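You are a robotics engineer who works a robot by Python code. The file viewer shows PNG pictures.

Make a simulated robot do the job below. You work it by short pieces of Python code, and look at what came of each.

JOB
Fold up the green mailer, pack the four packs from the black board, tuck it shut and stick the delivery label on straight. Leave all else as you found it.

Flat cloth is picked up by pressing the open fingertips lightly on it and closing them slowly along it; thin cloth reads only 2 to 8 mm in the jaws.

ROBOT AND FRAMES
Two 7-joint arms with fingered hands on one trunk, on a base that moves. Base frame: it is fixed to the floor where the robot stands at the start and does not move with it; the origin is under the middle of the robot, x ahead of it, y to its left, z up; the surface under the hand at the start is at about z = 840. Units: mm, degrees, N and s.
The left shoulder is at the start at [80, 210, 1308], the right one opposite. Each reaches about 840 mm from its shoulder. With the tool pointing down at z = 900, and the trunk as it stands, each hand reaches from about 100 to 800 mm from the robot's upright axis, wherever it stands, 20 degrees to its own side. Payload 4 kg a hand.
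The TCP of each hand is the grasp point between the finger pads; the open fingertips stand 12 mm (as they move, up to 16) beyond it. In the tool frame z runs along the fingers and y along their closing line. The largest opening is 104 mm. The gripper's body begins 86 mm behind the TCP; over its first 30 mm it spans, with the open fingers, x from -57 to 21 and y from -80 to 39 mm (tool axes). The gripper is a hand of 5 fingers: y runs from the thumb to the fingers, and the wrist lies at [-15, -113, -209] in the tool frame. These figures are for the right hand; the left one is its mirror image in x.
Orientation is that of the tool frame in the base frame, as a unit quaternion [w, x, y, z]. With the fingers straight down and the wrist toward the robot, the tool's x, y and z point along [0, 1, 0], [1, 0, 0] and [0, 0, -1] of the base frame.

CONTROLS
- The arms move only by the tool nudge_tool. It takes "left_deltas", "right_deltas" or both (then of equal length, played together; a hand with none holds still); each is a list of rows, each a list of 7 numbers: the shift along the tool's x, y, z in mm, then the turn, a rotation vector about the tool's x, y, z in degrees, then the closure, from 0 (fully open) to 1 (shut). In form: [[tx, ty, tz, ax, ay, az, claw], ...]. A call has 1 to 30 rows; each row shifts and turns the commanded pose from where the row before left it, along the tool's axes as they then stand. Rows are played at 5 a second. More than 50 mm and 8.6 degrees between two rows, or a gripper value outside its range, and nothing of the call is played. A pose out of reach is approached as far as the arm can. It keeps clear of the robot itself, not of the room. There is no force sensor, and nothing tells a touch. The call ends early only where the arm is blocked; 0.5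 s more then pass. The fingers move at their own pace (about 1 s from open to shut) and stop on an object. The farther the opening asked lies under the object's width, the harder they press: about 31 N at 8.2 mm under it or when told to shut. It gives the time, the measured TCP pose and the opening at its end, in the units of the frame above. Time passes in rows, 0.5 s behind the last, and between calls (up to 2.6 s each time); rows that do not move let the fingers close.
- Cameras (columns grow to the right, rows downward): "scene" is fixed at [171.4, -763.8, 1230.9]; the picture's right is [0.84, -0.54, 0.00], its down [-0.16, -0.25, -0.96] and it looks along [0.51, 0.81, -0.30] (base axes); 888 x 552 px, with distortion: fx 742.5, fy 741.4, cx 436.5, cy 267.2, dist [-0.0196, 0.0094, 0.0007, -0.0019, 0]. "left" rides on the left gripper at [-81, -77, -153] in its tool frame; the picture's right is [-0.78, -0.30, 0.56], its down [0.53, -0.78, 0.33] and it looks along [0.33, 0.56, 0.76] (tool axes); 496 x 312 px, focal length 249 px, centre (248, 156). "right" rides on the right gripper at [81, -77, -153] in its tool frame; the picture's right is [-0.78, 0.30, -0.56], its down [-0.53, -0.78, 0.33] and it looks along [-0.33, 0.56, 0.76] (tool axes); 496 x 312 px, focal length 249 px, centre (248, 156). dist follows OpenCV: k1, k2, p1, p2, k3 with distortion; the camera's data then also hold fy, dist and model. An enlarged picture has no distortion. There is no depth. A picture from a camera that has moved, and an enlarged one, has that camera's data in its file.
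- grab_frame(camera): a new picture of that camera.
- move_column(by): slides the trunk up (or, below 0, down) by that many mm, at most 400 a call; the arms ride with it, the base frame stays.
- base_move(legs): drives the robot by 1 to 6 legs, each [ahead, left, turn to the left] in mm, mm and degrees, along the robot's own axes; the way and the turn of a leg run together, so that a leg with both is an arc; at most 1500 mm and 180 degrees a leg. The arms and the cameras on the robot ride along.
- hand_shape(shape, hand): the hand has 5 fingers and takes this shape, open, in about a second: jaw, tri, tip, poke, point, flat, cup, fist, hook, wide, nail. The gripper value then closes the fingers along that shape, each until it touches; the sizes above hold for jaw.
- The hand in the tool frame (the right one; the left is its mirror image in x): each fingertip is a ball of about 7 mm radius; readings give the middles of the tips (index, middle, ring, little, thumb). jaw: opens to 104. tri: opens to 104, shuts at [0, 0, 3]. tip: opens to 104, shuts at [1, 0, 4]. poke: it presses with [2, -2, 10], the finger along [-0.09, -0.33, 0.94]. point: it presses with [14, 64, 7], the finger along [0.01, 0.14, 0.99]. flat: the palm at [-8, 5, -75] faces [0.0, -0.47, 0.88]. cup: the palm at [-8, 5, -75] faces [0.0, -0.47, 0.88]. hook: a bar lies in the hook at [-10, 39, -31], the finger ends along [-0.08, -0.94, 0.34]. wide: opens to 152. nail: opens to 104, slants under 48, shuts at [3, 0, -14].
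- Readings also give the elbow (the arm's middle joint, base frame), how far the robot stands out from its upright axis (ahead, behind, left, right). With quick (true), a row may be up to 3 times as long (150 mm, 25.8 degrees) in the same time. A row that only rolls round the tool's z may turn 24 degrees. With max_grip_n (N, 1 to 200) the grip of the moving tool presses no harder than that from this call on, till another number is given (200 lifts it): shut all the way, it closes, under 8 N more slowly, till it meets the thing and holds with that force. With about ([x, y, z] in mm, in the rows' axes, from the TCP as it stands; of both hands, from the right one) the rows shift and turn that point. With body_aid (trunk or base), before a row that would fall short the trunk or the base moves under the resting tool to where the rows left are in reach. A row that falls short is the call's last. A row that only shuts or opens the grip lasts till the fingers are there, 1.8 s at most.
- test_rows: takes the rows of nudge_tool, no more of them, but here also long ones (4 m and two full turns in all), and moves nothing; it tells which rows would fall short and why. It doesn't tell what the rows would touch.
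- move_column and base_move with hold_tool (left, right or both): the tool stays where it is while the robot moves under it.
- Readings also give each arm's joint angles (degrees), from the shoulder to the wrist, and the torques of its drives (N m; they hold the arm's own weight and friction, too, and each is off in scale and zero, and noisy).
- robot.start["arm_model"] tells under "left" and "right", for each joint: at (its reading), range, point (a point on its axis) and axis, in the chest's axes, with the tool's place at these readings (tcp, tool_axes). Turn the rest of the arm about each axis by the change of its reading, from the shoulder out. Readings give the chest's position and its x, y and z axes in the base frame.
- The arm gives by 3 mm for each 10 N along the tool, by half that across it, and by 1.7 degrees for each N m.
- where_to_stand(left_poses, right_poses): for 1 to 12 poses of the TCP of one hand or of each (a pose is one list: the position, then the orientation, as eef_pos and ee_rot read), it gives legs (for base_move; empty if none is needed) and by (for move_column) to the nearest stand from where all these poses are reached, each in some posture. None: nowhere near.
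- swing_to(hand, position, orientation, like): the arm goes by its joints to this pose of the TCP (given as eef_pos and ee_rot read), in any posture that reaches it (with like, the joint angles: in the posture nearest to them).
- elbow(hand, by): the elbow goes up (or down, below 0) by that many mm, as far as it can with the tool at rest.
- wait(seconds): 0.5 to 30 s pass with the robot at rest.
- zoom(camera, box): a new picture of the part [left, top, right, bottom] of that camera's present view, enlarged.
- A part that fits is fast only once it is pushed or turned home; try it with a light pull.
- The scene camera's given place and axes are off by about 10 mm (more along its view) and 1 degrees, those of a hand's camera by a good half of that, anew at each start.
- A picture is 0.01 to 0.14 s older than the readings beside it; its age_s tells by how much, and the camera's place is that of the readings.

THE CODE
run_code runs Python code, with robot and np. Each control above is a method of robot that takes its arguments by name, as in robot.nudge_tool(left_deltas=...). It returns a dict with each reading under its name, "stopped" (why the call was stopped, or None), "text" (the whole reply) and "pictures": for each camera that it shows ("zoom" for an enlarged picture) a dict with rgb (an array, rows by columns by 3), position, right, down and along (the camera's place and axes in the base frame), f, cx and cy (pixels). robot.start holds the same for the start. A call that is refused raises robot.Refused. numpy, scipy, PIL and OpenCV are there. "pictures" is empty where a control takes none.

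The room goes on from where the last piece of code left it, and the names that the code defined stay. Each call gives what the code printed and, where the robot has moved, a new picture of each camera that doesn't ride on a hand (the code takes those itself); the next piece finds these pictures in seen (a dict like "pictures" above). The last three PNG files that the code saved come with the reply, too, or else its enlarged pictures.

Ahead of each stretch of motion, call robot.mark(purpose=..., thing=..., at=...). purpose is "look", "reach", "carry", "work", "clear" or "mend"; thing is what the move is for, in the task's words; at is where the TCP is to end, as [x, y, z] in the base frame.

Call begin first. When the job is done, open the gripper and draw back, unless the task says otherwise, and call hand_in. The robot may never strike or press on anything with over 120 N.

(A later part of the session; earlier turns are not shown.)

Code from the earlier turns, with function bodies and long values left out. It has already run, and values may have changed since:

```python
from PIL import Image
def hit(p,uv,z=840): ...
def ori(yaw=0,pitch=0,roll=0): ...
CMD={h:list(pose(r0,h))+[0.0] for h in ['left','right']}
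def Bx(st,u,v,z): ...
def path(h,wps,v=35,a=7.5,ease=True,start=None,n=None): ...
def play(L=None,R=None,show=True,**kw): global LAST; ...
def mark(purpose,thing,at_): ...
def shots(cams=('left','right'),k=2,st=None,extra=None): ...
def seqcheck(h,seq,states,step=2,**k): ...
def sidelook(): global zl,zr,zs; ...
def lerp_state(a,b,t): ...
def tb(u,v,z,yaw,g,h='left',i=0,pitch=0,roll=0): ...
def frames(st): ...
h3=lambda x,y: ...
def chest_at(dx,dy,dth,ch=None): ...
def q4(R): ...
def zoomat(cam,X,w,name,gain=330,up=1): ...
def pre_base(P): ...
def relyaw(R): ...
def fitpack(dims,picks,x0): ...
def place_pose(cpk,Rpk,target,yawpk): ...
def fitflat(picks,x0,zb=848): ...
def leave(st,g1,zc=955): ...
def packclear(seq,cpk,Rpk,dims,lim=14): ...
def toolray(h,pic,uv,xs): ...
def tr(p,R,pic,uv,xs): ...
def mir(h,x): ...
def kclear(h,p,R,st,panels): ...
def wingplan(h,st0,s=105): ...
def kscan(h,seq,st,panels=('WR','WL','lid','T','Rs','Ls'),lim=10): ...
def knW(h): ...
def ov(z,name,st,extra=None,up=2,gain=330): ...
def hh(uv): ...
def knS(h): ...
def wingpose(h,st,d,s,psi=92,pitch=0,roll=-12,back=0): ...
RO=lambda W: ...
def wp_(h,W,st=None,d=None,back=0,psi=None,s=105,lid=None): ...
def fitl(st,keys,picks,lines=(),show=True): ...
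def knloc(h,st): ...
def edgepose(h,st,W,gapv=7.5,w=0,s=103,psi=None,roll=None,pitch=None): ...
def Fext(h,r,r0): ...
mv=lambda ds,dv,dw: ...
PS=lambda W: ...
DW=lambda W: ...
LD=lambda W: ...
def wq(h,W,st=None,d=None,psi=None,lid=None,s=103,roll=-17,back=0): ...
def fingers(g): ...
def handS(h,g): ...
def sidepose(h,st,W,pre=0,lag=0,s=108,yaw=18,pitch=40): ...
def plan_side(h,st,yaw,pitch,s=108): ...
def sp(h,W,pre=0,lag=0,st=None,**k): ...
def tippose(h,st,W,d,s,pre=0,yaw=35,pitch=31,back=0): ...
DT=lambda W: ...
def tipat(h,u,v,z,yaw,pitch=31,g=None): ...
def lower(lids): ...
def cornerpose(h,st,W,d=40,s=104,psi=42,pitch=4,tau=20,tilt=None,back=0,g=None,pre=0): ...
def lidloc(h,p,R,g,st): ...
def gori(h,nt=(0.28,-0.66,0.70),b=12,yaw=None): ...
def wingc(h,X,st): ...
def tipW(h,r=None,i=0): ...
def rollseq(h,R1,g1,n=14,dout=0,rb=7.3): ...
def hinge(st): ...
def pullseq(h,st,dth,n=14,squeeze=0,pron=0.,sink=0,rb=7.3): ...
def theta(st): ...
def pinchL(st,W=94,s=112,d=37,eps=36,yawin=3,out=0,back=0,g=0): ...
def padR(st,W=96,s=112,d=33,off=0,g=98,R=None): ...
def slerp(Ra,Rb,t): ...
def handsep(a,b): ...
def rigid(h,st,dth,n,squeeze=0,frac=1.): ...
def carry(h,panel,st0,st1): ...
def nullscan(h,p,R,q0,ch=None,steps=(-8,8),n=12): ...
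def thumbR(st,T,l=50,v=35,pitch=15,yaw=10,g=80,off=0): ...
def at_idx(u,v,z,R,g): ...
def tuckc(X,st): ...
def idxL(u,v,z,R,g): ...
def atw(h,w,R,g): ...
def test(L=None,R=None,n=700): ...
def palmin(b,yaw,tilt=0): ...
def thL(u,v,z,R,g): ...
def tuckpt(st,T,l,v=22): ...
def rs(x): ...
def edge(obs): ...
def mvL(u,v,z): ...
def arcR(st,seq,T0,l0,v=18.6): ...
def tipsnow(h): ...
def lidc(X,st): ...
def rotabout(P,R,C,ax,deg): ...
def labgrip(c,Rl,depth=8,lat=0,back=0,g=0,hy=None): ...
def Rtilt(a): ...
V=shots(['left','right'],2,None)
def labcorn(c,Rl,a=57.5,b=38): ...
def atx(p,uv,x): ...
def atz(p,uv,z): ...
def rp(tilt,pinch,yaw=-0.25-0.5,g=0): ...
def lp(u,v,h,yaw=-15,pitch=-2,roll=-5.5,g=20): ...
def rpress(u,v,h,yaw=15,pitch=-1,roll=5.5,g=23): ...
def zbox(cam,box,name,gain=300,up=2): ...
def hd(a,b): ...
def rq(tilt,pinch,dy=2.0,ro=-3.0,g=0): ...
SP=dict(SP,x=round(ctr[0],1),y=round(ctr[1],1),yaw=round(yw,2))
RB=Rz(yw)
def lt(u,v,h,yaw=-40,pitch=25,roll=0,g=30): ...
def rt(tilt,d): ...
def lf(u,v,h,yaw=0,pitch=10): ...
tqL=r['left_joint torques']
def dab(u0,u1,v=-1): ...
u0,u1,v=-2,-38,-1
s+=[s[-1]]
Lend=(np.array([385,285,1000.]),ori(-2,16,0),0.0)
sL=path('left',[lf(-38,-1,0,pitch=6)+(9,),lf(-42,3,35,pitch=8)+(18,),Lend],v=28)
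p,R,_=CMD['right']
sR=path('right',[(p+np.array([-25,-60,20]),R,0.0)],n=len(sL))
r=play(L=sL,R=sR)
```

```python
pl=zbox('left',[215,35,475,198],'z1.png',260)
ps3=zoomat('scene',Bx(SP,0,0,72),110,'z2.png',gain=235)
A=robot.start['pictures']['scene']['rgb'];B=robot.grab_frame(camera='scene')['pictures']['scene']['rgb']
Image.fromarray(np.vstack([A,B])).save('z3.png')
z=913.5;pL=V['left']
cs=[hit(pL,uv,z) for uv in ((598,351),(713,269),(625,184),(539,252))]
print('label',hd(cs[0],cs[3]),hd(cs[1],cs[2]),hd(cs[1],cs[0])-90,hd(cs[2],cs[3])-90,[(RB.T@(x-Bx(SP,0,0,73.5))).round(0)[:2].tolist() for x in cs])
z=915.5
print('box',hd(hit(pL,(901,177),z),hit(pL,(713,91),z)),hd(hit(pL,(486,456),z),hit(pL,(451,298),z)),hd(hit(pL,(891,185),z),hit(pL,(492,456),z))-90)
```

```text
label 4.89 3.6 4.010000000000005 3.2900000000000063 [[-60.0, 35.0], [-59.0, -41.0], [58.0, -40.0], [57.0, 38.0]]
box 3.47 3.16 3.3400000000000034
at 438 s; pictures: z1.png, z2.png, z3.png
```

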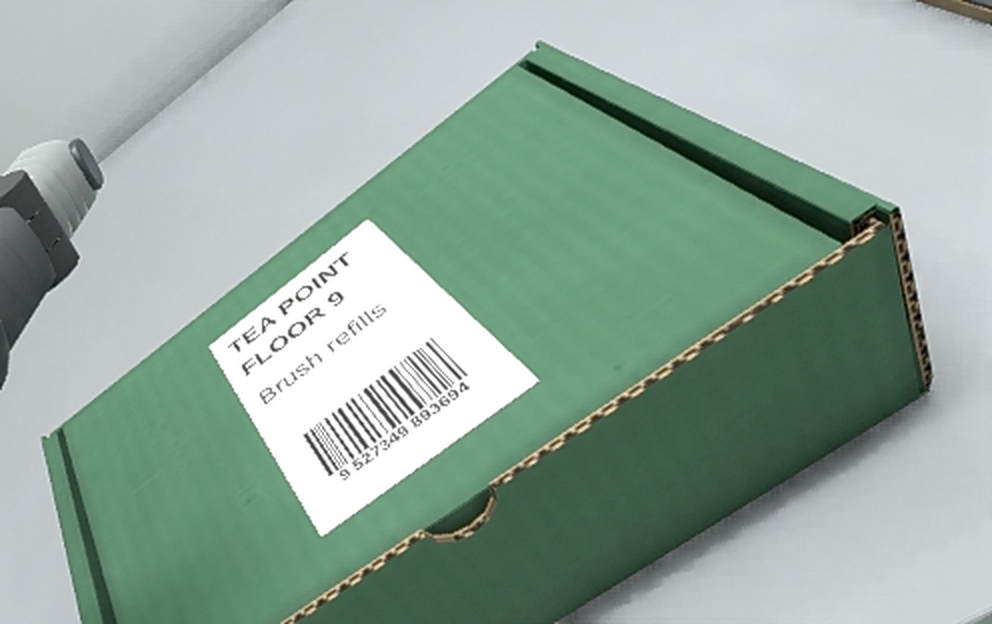

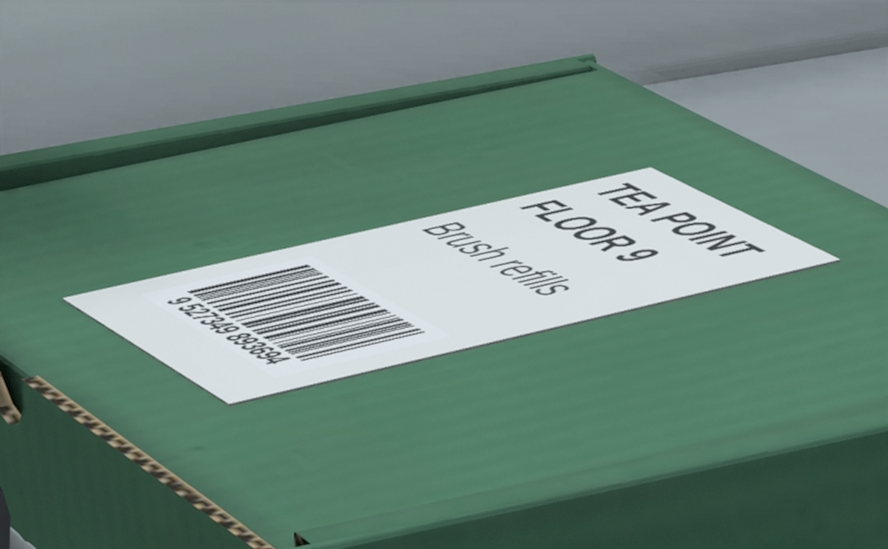

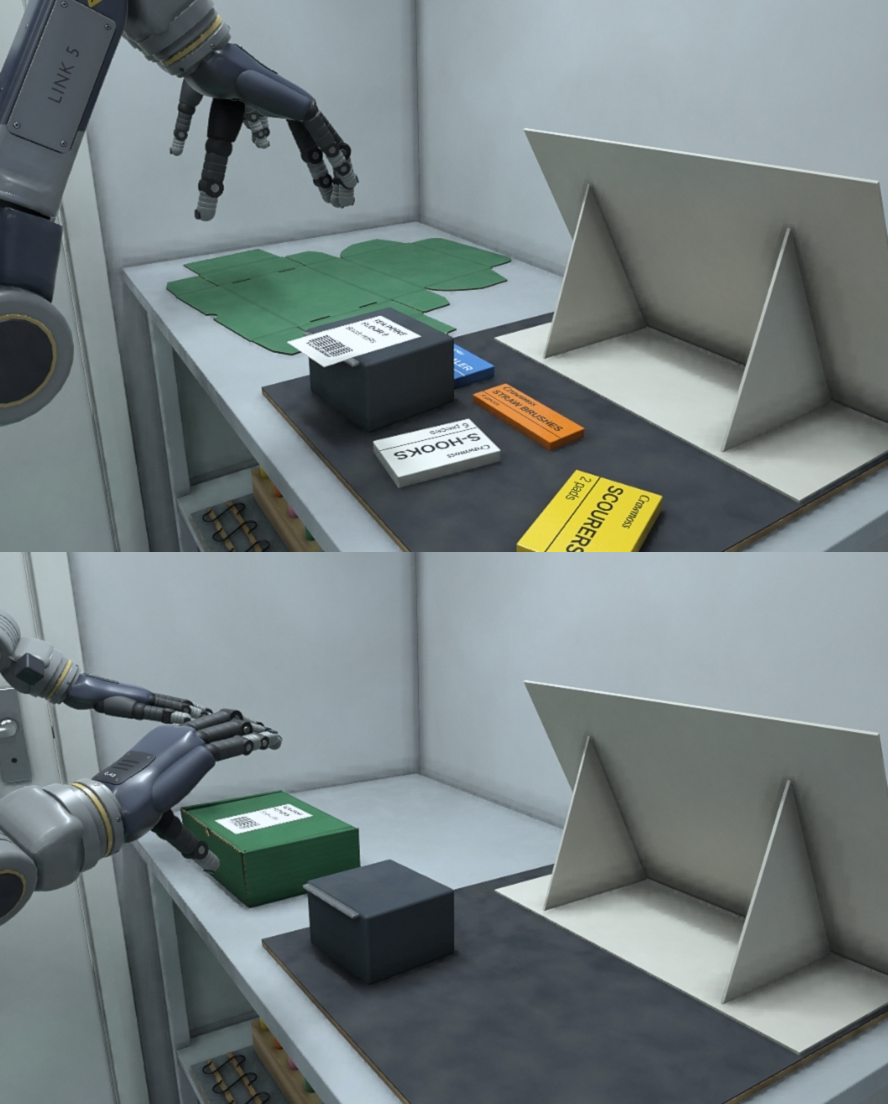

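Request:
hand_in()

```text
Handed in.
```

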